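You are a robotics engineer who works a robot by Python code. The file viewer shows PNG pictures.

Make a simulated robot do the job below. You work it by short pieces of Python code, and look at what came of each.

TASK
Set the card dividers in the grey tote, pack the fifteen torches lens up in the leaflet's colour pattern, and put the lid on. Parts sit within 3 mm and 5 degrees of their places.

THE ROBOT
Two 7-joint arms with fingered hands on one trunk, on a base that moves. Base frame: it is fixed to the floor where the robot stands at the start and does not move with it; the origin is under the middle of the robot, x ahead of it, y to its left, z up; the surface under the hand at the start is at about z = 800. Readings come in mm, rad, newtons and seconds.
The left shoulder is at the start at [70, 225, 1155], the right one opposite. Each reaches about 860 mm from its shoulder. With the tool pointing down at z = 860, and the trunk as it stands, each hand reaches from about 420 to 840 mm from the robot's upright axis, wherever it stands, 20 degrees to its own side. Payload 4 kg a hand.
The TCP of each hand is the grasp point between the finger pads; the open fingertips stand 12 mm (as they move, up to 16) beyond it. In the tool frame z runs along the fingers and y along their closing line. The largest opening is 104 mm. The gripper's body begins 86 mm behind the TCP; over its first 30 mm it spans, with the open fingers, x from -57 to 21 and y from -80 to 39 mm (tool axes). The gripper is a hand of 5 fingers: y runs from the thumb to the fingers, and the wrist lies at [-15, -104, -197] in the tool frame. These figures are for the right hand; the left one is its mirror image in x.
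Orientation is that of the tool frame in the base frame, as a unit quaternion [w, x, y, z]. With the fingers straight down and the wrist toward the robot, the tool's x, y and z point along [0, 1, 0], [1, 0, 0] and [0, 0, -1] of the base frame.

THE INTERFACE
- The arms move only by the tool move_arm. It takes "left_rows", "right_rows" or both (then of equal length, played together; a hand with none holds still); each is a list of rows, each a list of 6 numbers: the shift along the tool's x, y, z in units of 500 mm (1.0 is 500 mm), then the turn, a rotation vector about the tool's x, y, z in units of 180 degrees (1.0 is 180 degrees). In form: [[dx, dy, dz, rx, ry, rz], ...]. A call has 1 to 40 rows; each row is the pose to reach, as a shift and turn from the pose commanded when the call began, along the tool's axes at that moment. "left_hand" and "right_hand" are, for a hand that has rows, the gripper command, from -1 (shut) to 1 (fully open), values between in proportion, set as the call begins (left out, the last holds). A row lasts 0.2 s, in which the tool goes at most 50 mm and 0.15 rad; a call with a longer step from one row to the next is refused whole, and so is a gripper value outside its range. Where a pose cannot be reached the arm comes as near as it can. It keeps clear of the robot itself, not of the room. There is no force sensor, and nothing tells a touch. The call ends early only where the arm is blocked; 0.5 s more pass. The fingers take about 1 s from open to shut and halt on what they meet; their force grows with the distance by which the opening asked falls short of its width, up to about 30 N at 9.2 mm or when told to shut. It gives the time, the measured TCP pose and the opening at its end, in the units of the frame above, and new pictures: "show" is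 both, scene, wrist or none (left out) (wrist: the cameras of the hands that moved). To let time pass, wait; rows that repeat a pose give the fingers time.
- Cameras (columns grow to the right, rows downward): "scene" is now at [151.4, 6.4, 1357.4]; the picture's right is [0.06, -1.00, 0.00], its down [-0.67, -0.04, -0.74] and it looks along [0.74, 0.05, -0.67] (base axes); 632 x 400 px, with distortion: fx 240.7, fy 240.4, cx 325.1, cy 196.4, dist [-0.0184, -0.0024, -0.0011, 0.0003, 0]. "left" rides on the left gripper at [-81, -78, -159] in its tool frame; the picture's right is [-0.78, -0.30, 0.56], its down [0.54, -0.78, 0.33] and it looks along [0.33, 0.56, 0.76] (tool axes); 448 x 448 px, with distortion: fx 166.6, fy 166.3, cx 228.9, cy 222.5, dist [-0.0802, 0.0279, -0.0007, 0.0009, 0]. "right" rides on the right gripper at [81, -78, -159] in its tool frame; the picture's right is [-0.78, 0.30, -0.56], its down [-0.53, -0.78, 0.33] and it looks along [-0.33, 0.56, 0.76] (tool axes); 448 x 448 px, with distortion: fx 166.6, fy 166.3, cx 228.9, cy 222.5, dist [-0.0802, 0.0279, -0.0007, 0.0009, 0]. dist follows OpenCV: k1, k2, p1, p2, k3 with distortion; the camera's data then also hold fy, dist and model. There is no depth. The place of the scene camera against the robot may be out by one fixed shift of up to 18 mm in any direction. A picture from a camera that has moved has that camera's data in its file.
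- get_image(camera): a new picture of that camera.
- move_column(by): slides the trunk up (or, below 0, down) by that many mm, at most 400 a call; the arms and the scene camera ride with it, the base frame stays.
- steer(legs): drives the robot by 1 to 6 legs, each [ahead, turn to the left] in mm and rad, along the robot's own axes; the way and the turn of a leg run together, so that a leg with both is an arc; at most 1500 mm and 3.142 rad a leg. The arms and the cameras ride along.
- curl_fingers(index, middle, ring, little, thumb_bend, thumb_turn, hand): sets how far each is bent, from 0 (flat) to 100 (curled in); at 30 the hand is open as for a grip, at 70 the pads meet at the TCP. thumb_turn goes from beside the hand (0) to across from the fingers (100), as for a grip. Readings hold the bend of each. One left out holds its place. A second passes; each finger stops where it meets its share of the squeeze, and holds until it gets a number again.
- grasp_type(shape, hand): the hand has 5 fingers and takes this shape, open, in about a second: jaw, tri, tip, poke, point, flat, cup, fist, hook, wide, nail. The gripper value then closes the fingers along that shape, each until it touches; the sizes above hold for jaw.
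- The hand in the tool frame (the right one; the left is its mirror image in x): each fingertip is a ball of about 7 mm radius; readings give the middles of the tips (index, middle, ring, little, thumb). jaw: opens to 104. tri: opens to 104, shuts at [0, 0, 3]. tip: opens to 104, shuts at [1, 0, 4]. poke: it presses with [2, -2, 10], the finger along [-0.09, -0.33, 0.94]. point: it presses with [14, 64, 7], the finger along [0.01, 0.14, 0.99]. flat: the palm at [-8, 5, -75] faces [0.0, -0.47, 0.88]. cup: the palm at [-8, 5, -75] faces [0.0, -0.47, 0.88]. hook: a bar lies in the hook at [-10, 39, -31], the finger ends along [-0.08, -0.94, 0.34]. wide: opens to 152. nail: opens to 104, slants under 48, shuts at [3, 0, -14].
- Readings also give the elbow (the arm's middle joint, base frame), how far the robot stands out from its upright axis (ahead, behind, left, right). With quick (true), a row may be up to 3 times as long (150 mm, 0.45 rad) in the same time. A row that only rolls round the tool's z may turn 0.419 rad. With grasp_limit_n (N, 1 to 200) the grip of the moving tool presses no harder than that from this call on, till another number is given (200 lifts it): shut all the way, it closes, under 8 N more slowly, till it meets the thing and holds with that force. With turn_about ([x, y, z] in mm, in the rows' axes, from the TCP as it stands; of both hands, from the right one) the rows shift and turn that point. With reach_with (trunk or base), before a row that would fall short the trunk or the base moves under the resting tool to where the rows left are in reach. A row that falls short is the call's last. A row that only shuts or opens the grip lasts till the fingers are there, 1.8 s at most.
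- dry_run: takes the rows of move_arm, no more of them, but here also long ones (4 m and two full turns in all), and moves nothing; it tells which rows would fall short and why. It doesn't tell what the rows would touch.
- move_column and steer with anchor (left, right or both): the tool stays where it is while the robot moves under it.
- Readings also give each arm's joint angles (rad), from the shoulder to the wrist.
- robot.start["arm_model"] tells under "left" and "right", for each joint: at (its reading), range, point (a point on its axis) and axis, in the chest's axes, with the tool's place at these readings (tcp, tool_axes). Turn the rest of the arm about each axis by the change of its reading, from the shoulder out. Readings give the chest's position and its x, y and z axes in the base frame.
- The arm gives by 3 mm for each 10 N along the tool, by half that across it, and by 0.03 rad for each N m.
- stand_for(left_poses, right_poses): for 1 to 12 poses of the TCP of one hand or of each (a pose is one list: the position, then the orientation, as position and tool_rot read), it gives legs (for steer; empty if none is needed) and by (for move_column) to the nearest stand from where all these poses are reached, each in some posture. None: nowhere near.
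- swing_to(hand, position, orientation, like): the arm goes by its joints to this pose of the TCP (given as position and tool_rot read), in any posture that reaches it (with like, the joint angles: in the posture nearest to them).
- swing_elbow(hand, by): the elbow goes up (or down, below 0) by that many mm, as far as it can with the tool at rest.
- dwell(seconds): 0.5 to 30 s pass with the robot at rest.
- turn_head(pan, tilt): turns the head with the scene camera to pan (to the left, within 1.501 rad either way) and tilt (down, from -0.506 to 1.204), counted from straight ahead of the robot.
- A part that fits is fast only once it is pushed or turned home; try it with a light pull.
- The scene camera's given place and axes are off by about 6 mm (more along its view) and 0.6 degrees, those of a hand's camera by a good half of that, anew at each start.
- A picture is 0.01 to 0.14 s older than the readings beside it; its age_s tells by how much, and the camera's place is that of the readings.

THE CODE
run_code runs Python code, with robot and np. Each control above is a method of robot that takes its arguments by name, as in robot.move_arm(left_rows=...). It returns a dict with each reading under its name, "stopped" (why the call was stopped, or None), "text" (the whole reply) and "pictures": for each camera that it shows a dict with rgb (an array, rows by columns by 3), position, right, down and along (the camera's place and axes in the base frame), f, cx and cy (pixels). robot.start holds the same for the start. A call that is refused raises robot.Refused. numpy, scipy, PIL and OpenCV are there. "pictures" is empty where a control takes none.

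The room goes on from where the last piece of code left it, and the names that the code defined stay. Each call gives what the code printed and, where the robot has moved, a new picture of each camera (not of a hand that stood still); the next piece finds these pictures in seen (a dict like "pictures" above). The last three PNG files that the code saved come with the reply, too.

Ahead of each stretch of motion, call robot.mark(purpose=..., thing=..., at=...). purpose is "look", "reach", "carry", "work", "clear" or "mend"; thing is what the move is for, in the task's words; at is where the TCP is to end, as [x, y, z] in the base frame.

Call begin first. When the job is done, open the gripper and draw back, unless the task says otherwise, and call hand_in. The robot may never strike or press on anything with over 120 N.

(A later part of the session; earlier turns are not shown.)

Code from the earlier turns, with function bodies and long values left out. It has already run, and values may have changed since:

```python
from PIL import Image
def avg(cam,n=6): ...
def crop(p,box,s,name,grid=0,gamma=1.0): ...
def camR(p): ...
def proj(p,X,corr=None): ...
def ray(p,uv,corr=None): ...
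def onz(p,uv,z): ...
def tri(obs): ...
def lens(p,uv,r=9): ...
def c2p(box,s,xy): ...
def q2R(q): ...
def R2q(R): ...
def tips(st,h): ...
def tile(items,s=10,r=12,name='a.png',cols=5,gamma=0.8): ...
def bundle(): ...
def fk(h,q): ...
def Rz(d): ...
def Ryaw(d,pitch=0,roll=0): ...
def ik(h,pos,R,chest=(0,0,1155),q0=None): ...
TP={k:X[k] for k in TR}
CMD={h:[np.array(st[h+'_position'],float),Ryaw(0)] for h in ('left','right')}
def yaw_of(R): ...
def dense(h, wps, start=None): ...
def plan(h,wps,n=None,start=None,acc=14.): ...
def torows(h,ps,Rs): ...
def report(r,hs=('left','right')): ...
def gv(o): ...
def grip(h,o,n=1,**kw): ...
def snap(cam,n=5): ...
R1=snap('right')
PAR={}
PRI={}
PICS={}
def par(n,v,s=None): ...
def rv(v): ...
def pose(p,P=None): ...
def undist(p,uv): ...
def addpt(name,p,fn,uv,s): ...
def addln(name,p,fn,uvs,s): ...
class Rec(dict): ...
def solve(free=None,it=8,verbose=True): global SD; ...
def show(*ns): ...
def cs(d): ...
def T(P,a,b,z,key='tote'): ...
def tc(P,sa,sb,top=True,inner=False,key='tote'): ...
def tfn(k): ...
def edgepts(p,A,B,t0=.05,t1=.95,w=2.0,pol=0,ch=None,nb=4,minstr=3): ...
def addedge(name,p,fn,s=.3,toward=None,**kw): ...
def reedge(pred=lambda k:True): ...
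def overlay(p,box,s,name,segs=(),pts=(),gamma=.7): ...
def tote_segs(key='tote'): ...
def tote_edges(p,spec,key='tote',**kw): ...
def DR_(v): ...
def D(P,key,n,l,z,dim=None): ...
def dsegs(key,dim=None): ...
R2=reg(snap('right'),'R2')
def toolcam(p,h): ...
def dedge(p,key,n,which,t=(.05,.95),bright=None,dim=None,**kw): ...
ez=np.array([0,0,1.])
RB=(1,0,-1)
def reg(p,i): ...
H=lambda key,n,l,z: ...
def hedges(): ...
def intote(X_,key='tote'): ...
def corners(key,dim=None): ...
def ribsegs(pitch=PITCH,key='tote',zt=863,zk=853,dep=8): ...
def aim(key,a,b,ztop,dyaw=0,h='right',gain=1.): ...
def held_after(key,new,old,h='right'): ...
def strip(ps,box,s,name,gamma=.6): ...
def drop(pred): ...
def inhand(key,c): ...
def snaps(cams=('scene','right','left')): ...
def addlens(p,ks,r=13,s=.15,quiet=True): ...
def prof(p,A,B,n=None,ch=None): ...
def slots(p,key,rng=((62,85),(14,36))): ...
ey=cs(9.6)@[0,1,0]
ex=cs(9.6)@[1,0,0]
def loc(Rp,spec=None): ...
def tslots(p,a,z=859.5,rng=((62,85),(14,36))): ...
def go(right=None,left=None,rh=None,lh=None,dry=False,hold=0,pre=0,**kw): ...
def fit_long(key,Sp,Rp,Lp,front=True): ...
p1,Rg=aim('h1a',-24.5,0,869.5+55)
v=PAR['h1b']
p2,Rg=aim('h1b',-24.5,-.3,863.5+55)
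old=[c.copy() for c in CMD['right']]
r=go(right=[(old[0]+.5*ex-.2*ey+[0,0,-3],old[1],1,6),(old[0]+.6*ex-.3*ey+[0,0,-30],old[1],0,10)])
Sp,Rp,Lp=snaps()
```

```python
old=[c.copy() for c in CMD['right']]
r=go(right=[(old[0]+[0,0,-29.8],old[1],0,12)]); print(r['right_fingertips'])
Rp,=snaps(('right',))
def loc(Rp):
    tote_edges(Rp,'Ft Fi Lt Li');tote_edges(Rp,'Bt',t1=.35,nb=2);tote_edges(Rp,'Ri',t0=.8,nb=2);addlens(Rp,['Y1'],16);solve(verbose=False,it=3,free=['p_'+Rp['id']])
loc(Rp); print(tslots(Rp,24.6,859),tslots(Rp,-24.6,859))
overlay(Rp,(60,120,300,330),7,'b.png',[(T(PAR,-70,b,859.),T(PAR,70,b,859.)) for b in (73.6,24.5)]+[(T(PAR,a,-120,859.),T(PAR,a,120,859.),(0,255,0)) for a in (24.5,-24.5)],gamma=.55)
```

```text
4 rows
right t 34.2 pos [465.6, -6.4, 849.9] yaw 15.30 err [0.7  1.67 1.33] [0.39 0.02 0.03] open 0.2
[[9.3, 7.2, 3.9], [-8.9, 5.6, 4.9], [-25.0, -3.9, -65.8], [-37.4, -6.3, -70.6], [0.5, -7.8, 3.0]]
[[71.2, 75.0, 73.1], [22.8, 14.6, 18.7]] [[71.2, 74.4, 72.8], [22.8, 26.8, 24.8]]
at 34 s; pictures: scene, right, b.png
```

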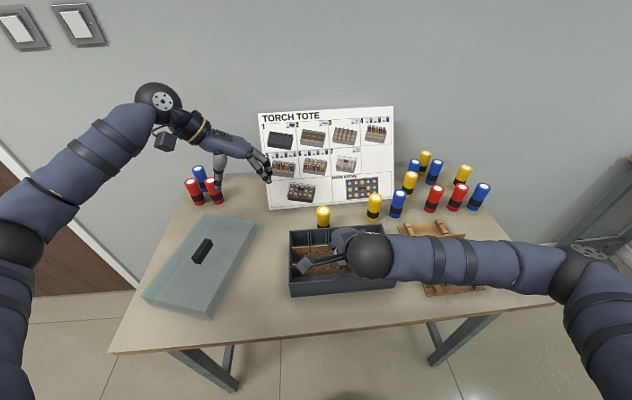

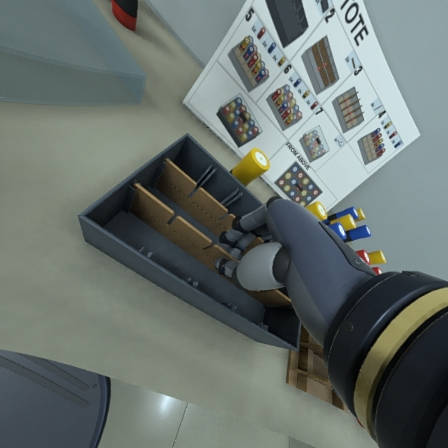

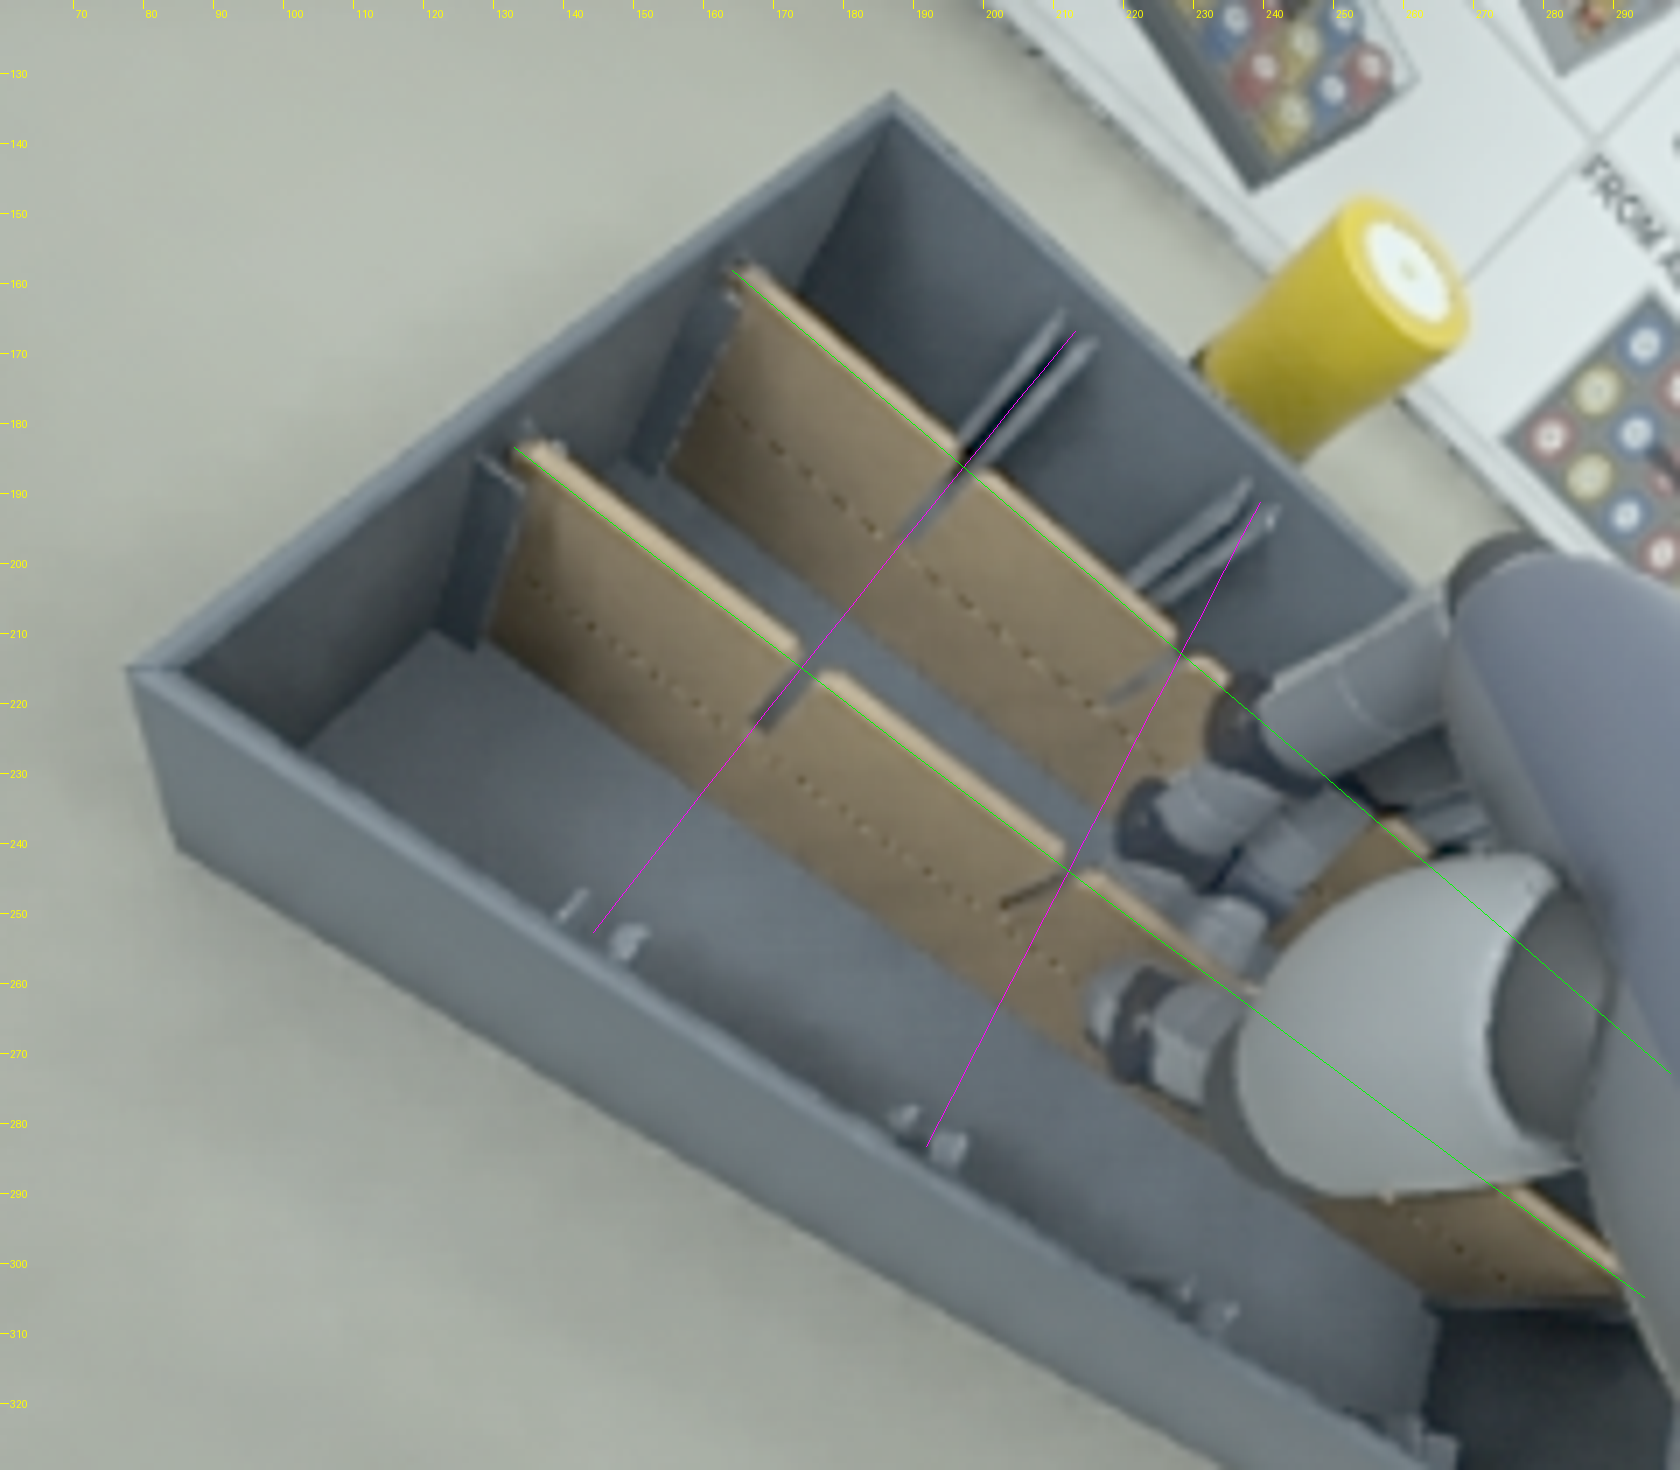

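```python
drop(lambda k:(k[1]=='teBi' and k[0] in('R14','R15','R16','R17')) or k[1].endswith('_R-1_0.40') and k[0] in('R7','R10'))
p=PICS['R13']; exr=cs(10.4)@[1,0,0]; eyr=cs(10.4)@[0,1,0]
for p,ks in ((PICS['R13'],('d2',)),(R1,('d2','d3')),(R2,('d2','d3'))):
    for k in ks:
        for l in (1,-1): addedge(k+'tip%d'%l,p,lambda P,k=k,l=l:(D(P,k,3,l,0),D(P,k,-3,l,0)),s=.5,toward=-l*eyr,t0=.4,t1=.6,nb=1,w=2,ch=RB)
p=PICS['R13']; dedge(p,'d2',-1,'b',(.55,.95),ez,ch=RB,w=2,nb=2);dedge(p,'d2',-1,'R',(.1,.9),eyr,ch=RB,nb=2);dedge(p,'d2',1,'t',(.05,.5),-exr,w=1.6);dedge(p,'d2',-1,'t',(.05,.5),exr,w=1.6)
tote_edges(p,'Bt Ro Rb')
solve(); show('Sd','Ld','d2','d3','d4','d5','tote','tdim','z0','zT','c_right')
d=PAR['d2']; g=np.array([d[0],d[1],d[2]-8.3]); Rg=Ryaw(d[3]); c=CMD['right']
robot.mark(purpose='reach',thing='first short card divider',at=g.round().tolist())
r=go(right=[(c[0]+[0,0,60],c[1],25,25),(g+[0,0,55],Rg,28,45),(g,Rg,0,15)],rh=gv(18),pre=1)
Sp,Rp,Lp=snaps()
addlens(Rp,['Y2','B1','Y3','B2','Y4','B3'],20,.2);solve(free=['p_'+Rp['id']],verbose=False)
overlay(Rp,(60,170,320,400),6,'a.png',dsegs('d2')+dsegs('d3')+dsegs('d4'),[CMD['right'][0]+CMD['right'][1]@t for t in np.array(r['right_fingertips'])[[0,1,4]]])
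overlay(Sp,(275,205,410,305),10,'b.png')
```

```text
cost 411 n 1426
  big ('R12', 'teBi') [-1.7  -1.71]
  big ('R14', 'teFt') [0.22 0.91]
  big ('R15', 'teBt') [-0.01 -1.4 ]
  big ('R16', 'teFt') [-0.14  0.04  0.02  1.01]
  big ('R16', 'teBt') [ 0.06 -1.02]
Sd [142.47  51.6    3.02] +- [0.5  3.44 0.07]
Ld [240.49  55.28   3.28] +- [0.63 0.5  0.07]
d2 [ 555.48 -263.77  861.87   10.63    0.36   -0.01] +- [0.62 0.62 0.88 0.14 0.61 0.1 ]
d3 [ 519.87 -270.64  861.88   10.57    0.      0.01] +- [0.62 0.64 0.89 0.14 0.58 0.1 ]
d4 [ 484.28 -277.06  861.9    10.31   -0.15   -0.01] +- [0.65 0.72 0.9  0.2  0.91 0.1 ]
d5 [ 449.28 -283.66  861.92   10.27    0.     -0.01] +- [1.1  1.23 0.92 0.68 1.5  0.1 ]
tote [488.33  -3.07   9.65] +- [0.55 0.49 0.08]
tdim [153.09 250.4  866.5 ] +- [0.28 0.36 0.77]
z0 [800.88] +- [0.86]
zT [892.04] +- [0.76]
c_right [ 2.41 -5.64  2.51 -0.48 -0.21 -0.21] +- [0.54 0.54 0.79 0.07 0.07 0.08]
13 rows
right t 38.2 pos [555.8, -263.7, 853.3] yaw 10.87 err [ 0.32  0.07 -0.27] [-0.25  0.06  0.25] open 17.8
at 38 s; pictures: scene, right, a.png, b.png
```

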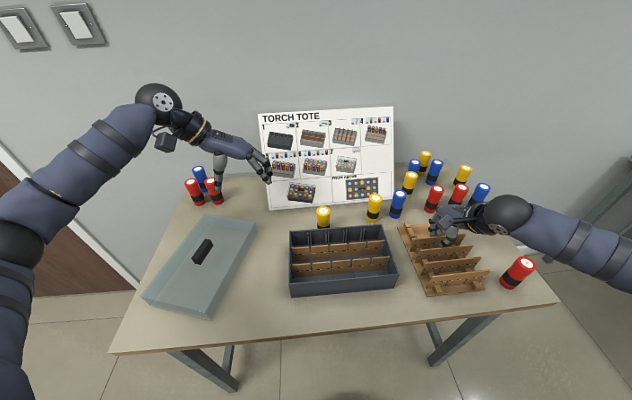

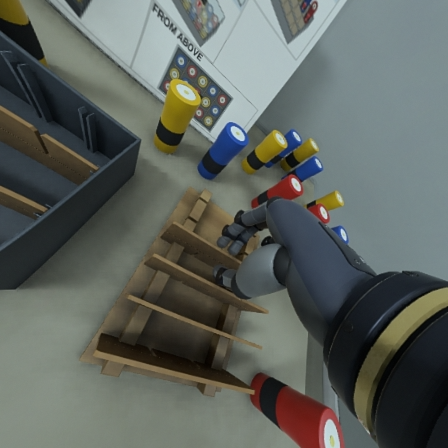

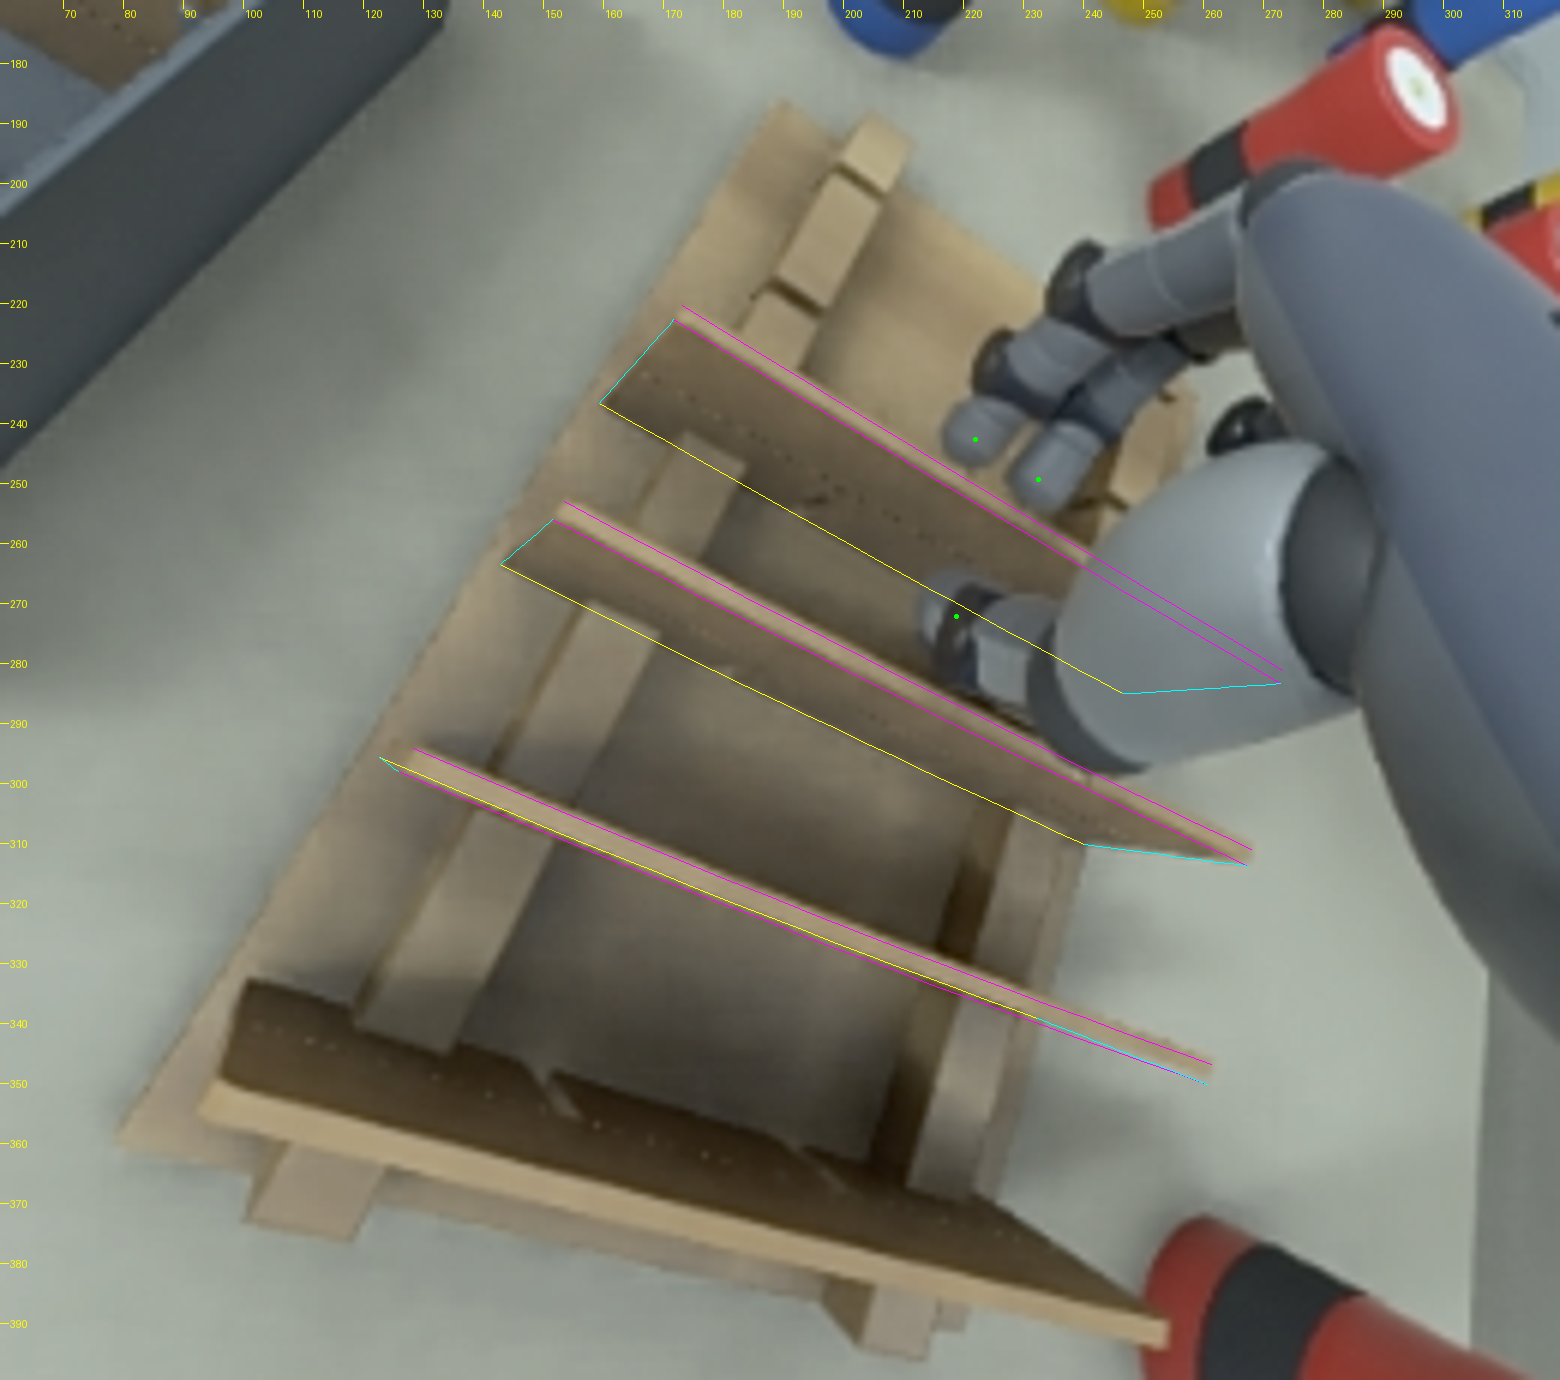

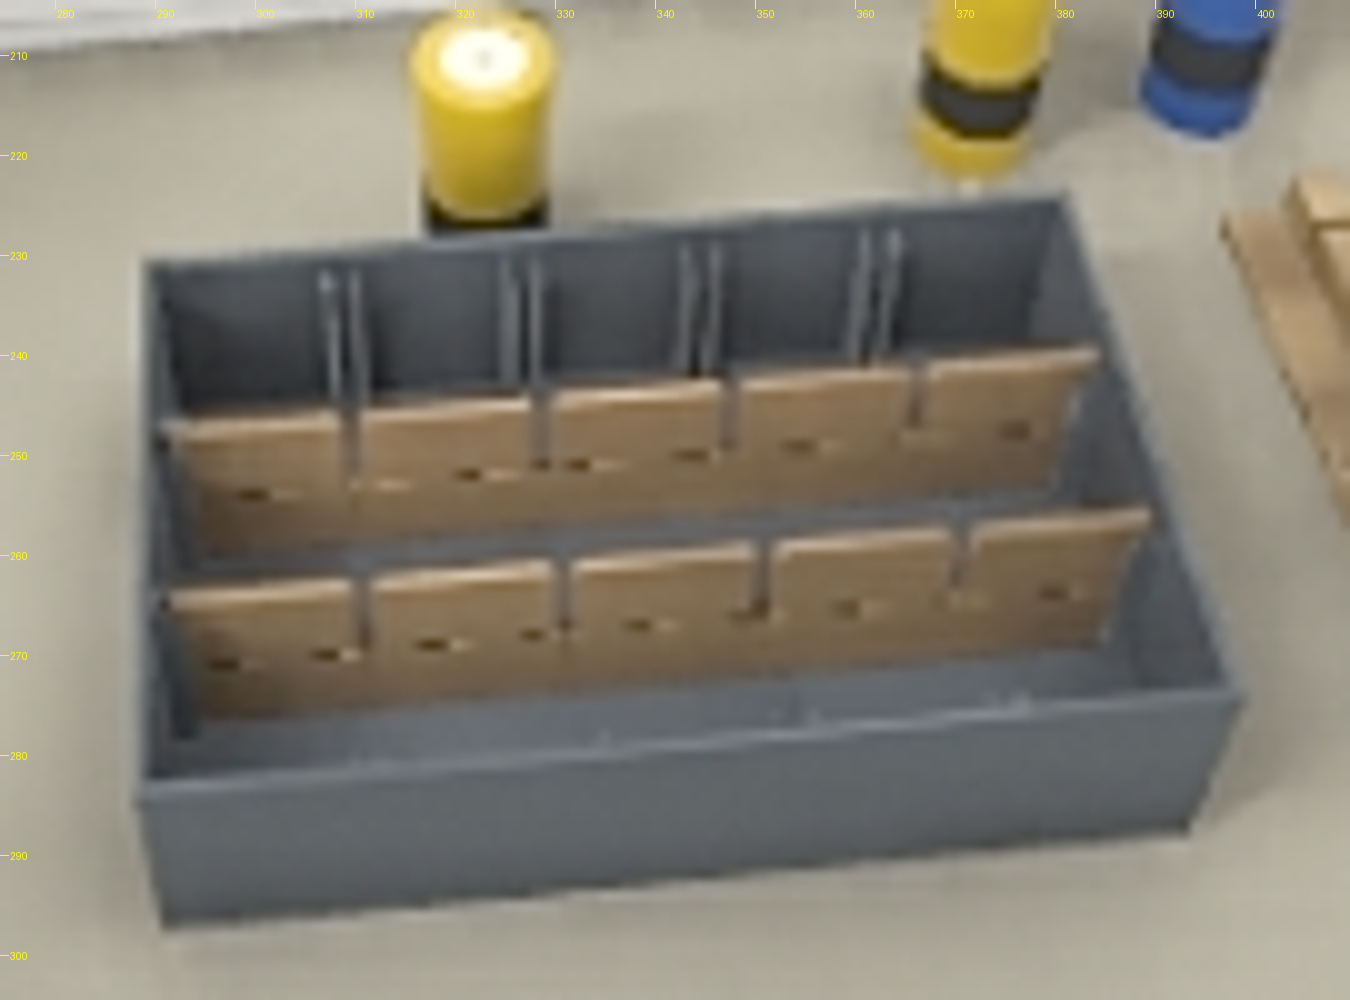

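```python
PRI['Sd']=(np.array([142.8,55.2,3.]),np.array([2,.3,.2])); PAR['Sd'][1]=55.2
def carry_short(dk,b,key,yawc=5,pitch=3,zt=919):
    old=[c.copy() for c in CMD['right']]; tg=T(PAR,0,b,0); Rg=Ryaw(PAR['tote'][2]+90+yawc,pitch)
    wp=[(old[0]+[0,0,84],old[1],30,20),((tg[0],tg[1],937),Rg,16,42),((tg[0],tg[1],zt),Rg,0,12)]
    rr=go(right=wp,dry=True)
    assert 'every row is in reach' in rr['text']
    robot.mark(purpose='carry',thing='short card divider',at=[round(tg[0]),round(tg[1]),851])
    r=go(right=wp); print(r['right_fingertips'],r['right_bend'])
    held_after(dk,key,old); PAR[key][3]-=yawc; PAR[key][4]+=pitch; PRI[key]=(PAR[key].copy(),PRI[key][1])
r=grip('right',0,grasp_limit_n=7)
carry_short('d2',73.6,'h2a')
Sp,Rp,Lp=snaps()
loc(Rp)
sg=dsegs('h2a')+tote_segs()[1::3]
overlay(Rp,(100,150,330,400),6,'a.png',sg,gamma=.55);overlay(Lp,(235,80,375,230),8,'b.png',sg);overlay(Sp,(275,190,410,305),10,'c.png',sg)
```

```text
right t 39.3 pos [555.5, -263.8, 853.6] yaw 10.87 err [ 0.02 -0.03  0.03] [-0.25  0.06  0.25] open 0.3
[70.0, 70.0, 96.0, 97.0, 70.0, 100.0] [[9.5, 6.8, 4.3], [-9.1, 6.5, 3.9], [-25.1, -6.9, -55.9], [-36.0, -8.8, -62.6], [-0.5, -8.0, 2.9]]
20 rows every row is in reach
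20 rows
right t 43.8 pos [475.7, 70.9, 918.0] yaw 104.83 err [-0.29  1.41 -1.  ] [0.11 0.09 0.19] open 0.3
[[9.7, 5.4, 4.2], [-9.1, 6.5, 3.9], [-25.0, -4.4, -64.9], [-36.5, -5.6, -69.8], [0.1, -6.8, 2.8]] [70.0, 70.0, 100.0, 100.0, 70.0, 100.0]
at 44 s; pictures: scene, right, a.png, b.png, c.png
```

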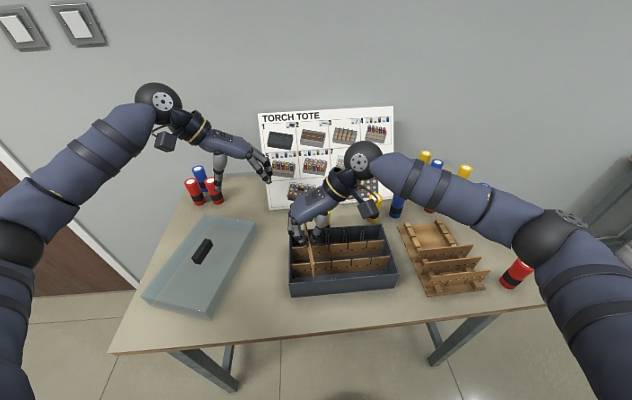

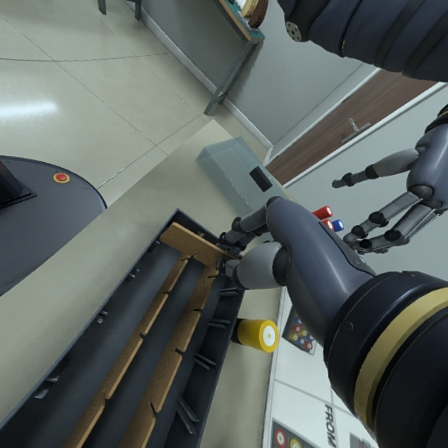

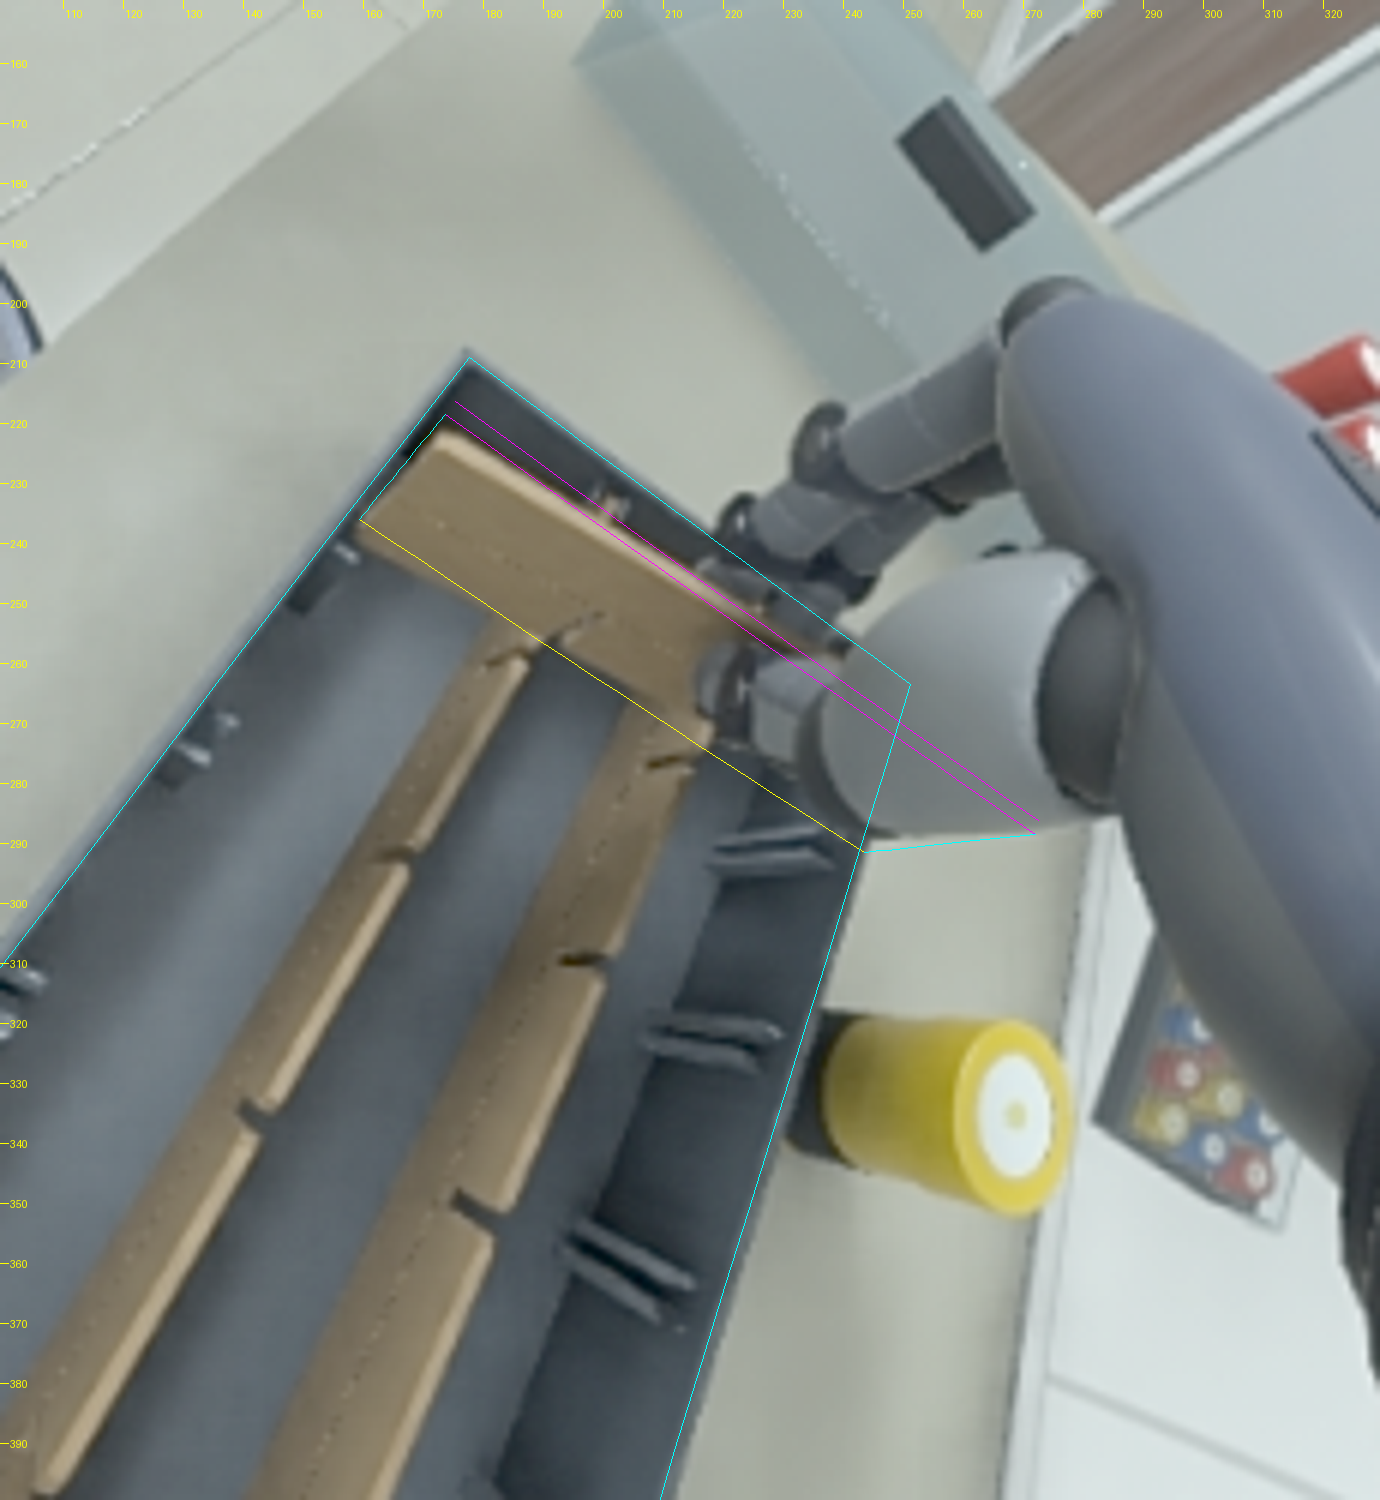

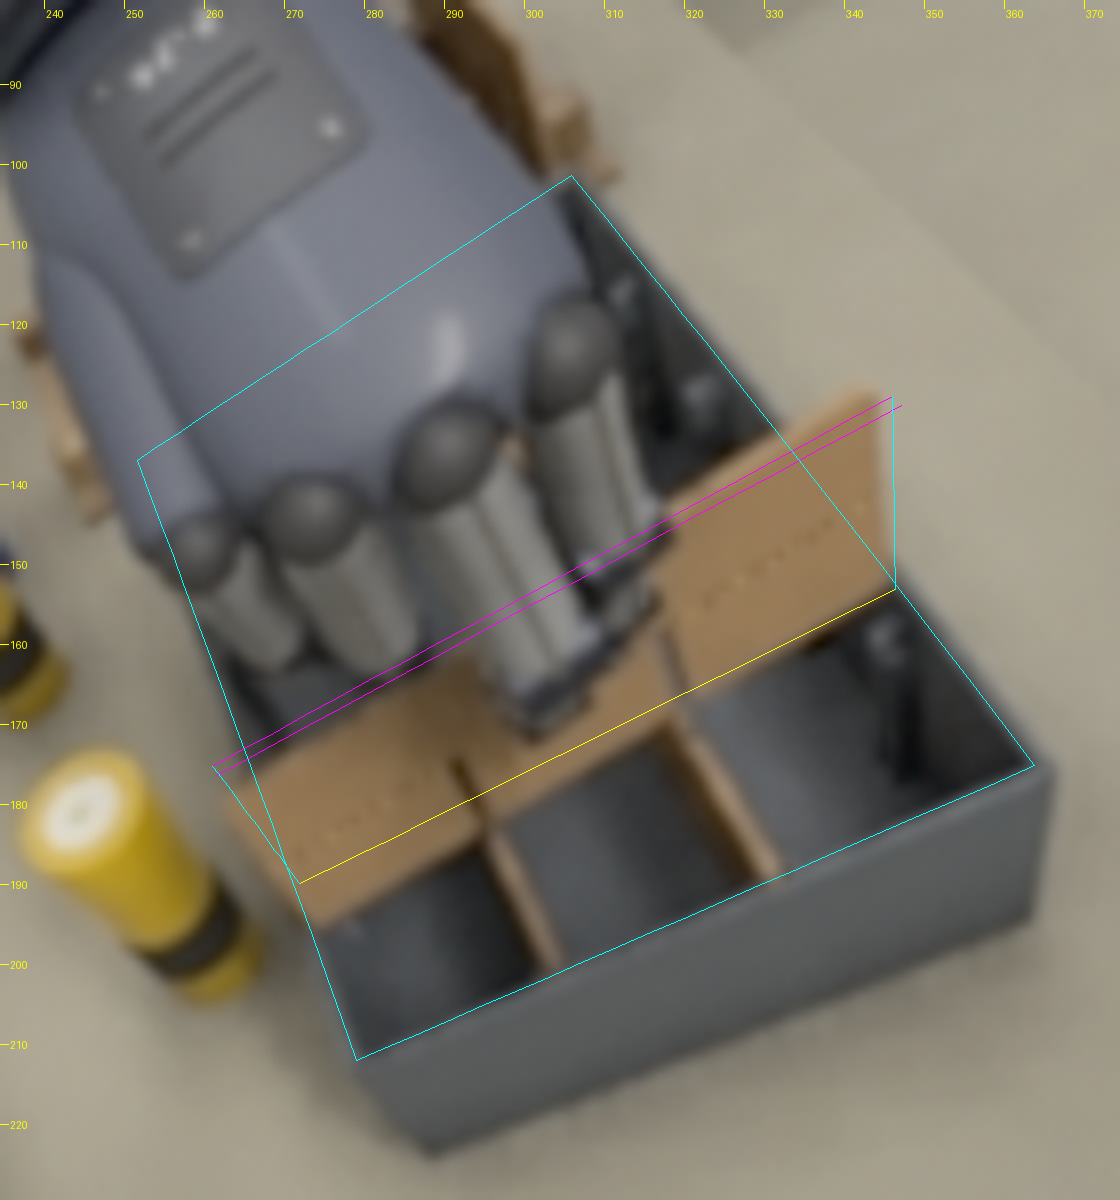

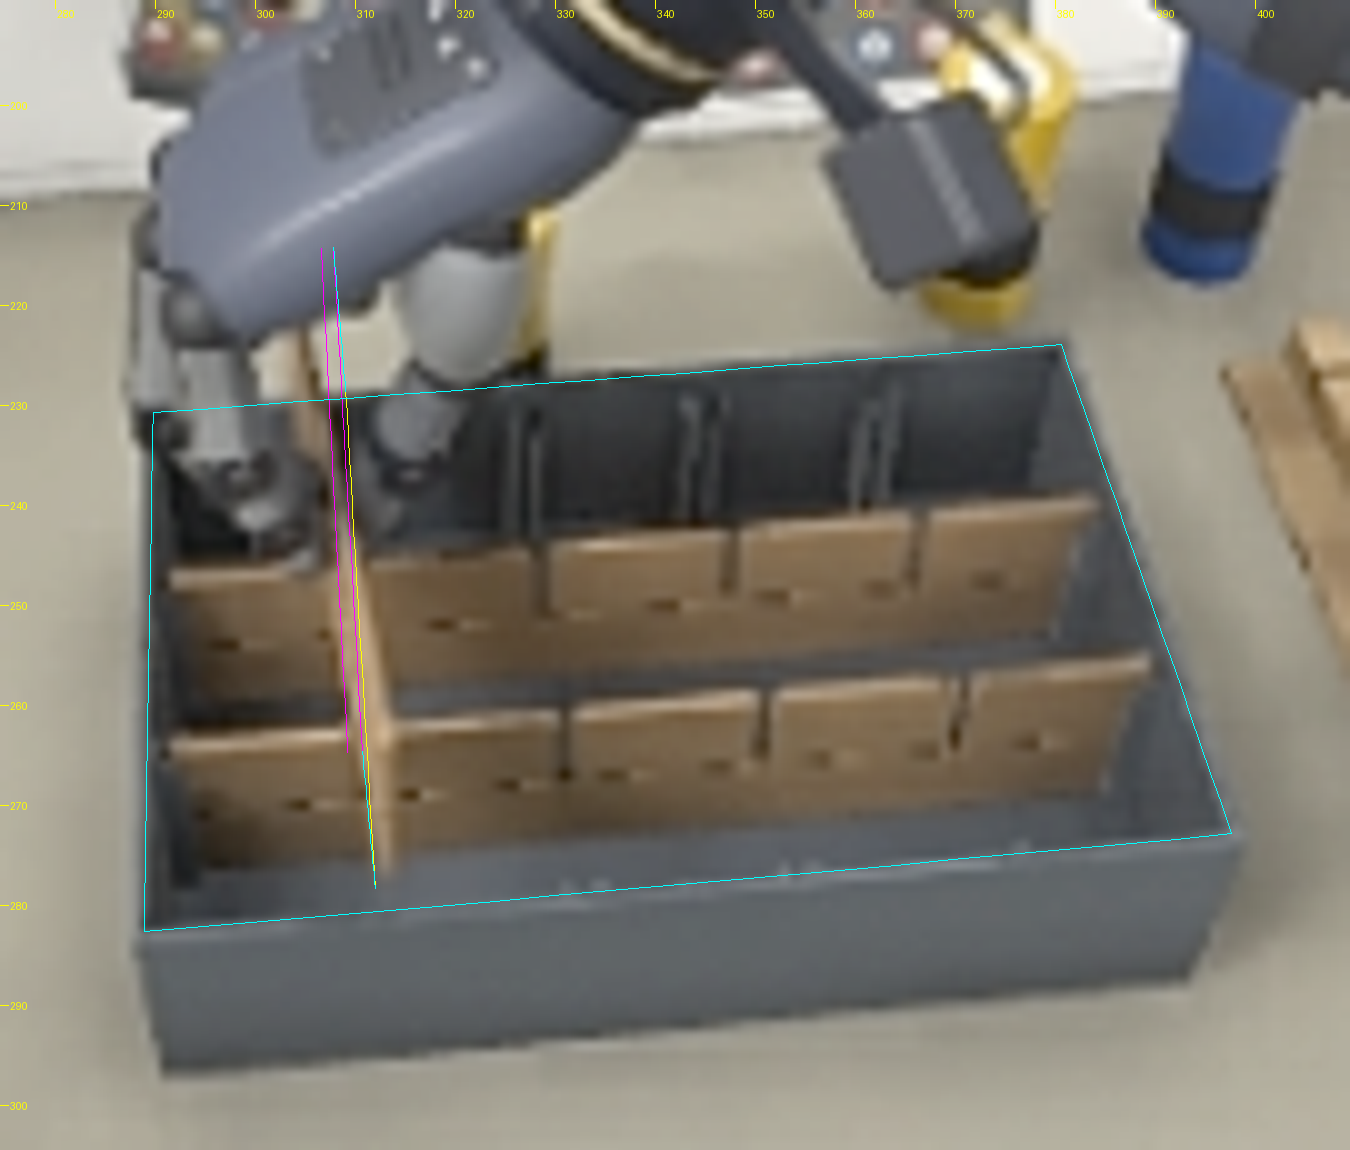

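```python
def loc2(Rp,Lp,Sp,b0):
    drop(lambda k:k[0] in (Rp['id'],Lp['id'],Sp['id']) and (k[1].startswith('te') or k[1] in TP))
    addlens(Lp,['Y1','R5','B5'],16);addlens(Sp,['Y4','B3','R4','R5','B5'],9);addlens(Rp,['Y1'] if b0>60 else [],18)
    for it in range(2):
        w=dict(w=3.5) if it==0 else {}
        tote_edges(Rp,'Ft Fi',t0=.05,t1=min(.97,(125-b0+130)/250),**w); t=(125-b0+12)/250
        tote_edges(Rp,'Bi',t0=t,t1=min(.97,t+.45),**w);tote_edges(Rp,'Lt Li',t0=.62,t1=.95,nb=2,**w)
        if b0<-10: tote_edges(Rp,'Rt',t0=.1,t1=.9,**w)
        tote_edges(Sp,'Fb');tote_edges(Sp,'Lt Rt',t0=.45,nb=2);tote_edges(Lp,'Lb');tote_edges(Lp,'Ft',t1=.2,nb=2)
        solve(verbose=False,it=3,free=['p_'+p['id'] for p in (Rp,Lp,Sp)])
def fit_short(key,Sp,Rp,Lp,b0,glob=False):
    ids=(Sp['id'],Rp['id'],Lp['id']); fr=[key]+['p_'+i for i in ids]
    drop(lambda k:k[1].startswith(key)); loc2(Rp,Lp,Sp,b0)
    for w in (6,3,1.8):
        k=dict(ch=RB,w=w,minstr=4)
        dedge(Rp,key,1,'t',(.03,.26),-ey,nb=2,**k);dedge(Rp,key,-1,'b',(.03,.2),ez,nb=2,**k);dedge(Rp,key,-1,'b',(.42,.52),ez,nb=1,**k);dedge(Rp,key,-1,'L',(.15,.85),ex,nb=2,**k)
        k['s']=.4
        for t in ((.04,.25),(.42,.58),(.75,.95)): dedge(Lp,key,1,'b',t,ez,nb=1,**k)
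        dedge(Lp,key,1,'L',(.15,.8),ex,nb=2,**k);dedge(Lp,key,1,'R',(.2,.8),-ex,nb=2,**k);dedge(Lp,key,-1,'t',(.04,.25),ey,nb=2,**k);dedge(Lp,key,-1,'t',(.8,.96),ey,nb=1,**k)
        if w<2:
            dedge(Rp,key,-1,'t',(.03,.42),ey,w=1.3,nb=3)
        solve(verbose=False,it=4,free=fr)
    solve(free=None if glob else fr)
    show(key);corners(key,'Sd');print('in hand',*inhand(key,CMD['right']))
    pts=[T(PAR,a,b0+db,860) for a in (-70,-24.5,24.5,70) for db in (-1.6,1.6)]
    f=lambda l,n,z:(lambda q:q+(z-q[2])*ez)(D(PAR,key,n,l,-1,'Sd'))
    sg=dsegs(key)+[(D(PAR,key,1,1,-1),D(PAR,key,1,-1,-1),(255,128,0))]+[(D(PAR,key,1,l,0),D(PAR,key,1,l,-1),(255,128,0)) for l in (1,-1)]
    o=Image.new('RGB',(1600,1500))
    o.paste(overlay(Rp,(145,210,255,300),9,None,sg,pts,gamma=.5),(0,0))
    u=proj(Lp,D(PAR,key,0,0,-.5)).round().astype(int);o.paste(overlay(Lp,(u[0]-55,u[1]-38,u[0]+55,u[1]+38),9,None,sg),(0,812))
    u=proj(Sp,D(PAR,key,0,0,-.5)).round().astype(int);o.paste(overlay(Sp,(u[0]-20,u[1]-42,u[0]+20,u[1]+42),15,None,sg),(995,0)); o.save('a.png')
PAR['h2a'][3]+=4;PRI['h2a']=(PAR['h2a'].copy(),PRI['h2a'][1])
fit_short('h2a',Sp,Rp,Lp,73.6,glob=True); show('Sd','tote','c_right','c_left','p_'+Rp['id'])
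```

```text
cost 455 n 1504
  big ('R12', 'teBi') [-1.71 -1.72]
  big ('R14', 'teFt') [0.22 0.92]
  big ('R15', 'teBt') [-0.01 -1.4 ]
  big ('R16', 'teFt') [-0.15  0.04  0.02  1.02]
  big ('R16', 'teBt') [ 0.06 -1.02]
  big ('R20', 'teBi') [-1.41  0.5 ]
  big ('R20', 'teLi') [ 1.42 -0.13]
h2a [476.9   70.89 927.84 106.1   -1.22   0.95] +- [0.56 0.49 0.84 0.33 0.3  0.45]
end 1 top [-70.1   67.26 929.02] bottom [-71.14  68.33 873.62]
end -1 top [ 71.88  83.3  926.66] bottom [ 70.84  84.37 871.26]
in hand [ 1.58 -1.23  8.77] [1.45 1.77 1.02]
Sd [142.9   55.42   3.04] +- [0.41 0.28 0.06]
tote [488.67  -3.47   9.67] +- [0.42 0.39 0.08]
c_right [ 2.62 -5.47  3.11 -0.47 -0.22 -0.24] +- [0.49 0.45 0.66 0.06 0.07 0.07]
c_left [ 1.53 -2.29  0.98  0.    0.11 -0.16] +- [0.75 0.64 0.77 0.07 0.09 0.08]
p_R20 [-0.38  0.13  1.46 -0.02 -0.04 -0.  ] +- [0.56 0.56 0.48 0.1  0.1  0.08]
at 44 s; pictures: a.png
```

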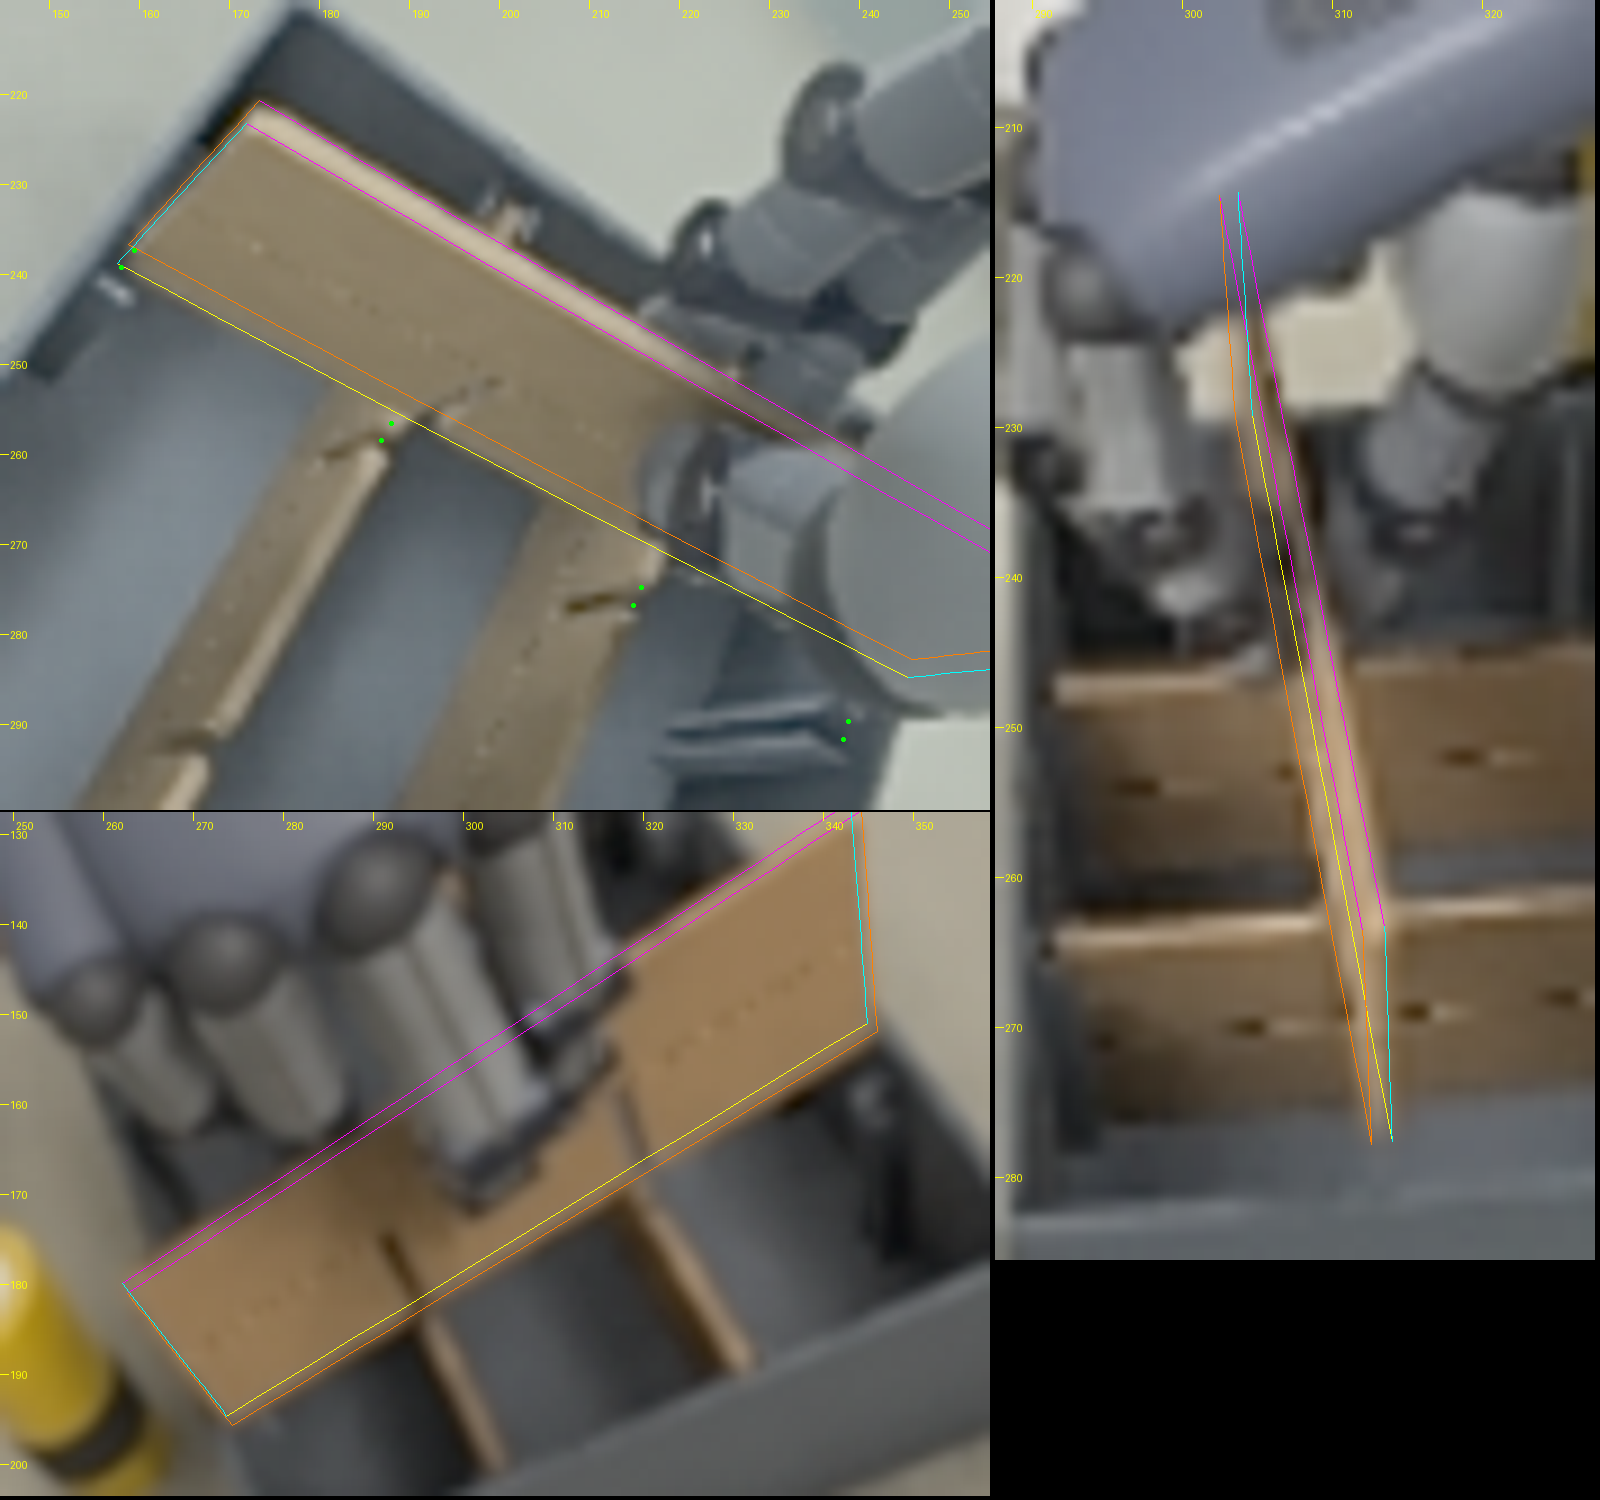

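```python
HS=55.4
def align_short(key,new,b0,zb=863.5,via=True,g=1.):
    old=[c.copy() for c in CMD['right']]
    p2,Rg=aim(key,0,b0,zb+HS,90); p1,_=aim(key,0,b0,869.5+HS,90)
    r=go(right=([(p1,Rg,1,14)] if via else [])+[(p2,Rg,0,7)]); print(r['right_fingertips'])
    held_after(key,new,old)
    global Sp,Rp,Lp
    Sp,Rp,Lp=snaps(); fit_short(new,Sp,Rp,Lp,b0)
drop(lambda k:k in[('R12','teBi'),('R20','teBi'),('R20','teLi'),('R15','teBt'),('R16','teBt'),('R16','teFt'),('R14','teFt')])
align_short('h2a','h2b',73.6)
```

```text
5 rows
right t 45.0 pos [476.8, 68.8, 909.9] yaw 98.16 err [ 1.38  1.17 -0.17] [ 0.06  0.28 -0.09] open 0.3
[[9.7, 5.4, 4.2], [-9.1, 6.5, 3.9], [-25.0, -4.4, -64.9], [-36.5, -5.6, -69.8], [0.1, -6.8, 2.8]]
cost 42 n 66
  big ('R21', 'teBi') [-1.41  0.56]
  big ('R21', 'teLi') [ 1.48 -0.34]
h2b [477.13  68.61 919.12  99.47  -0.11   0.2 ] +- [0.33 0.31 0.48 0.32 0.29 0.45]
end 1 top [-70.72  73.25 919.38] bottom [-70.91  73.36 863.96]
end -1 top [ 72.18  72.74 918.87] bottom [ 71.99  72.85 863.45]
in hand [ 1.   -1.98  8.99] [1.25 1.66 1.22]
at 45 s; pictures: scene, right, a.png
```

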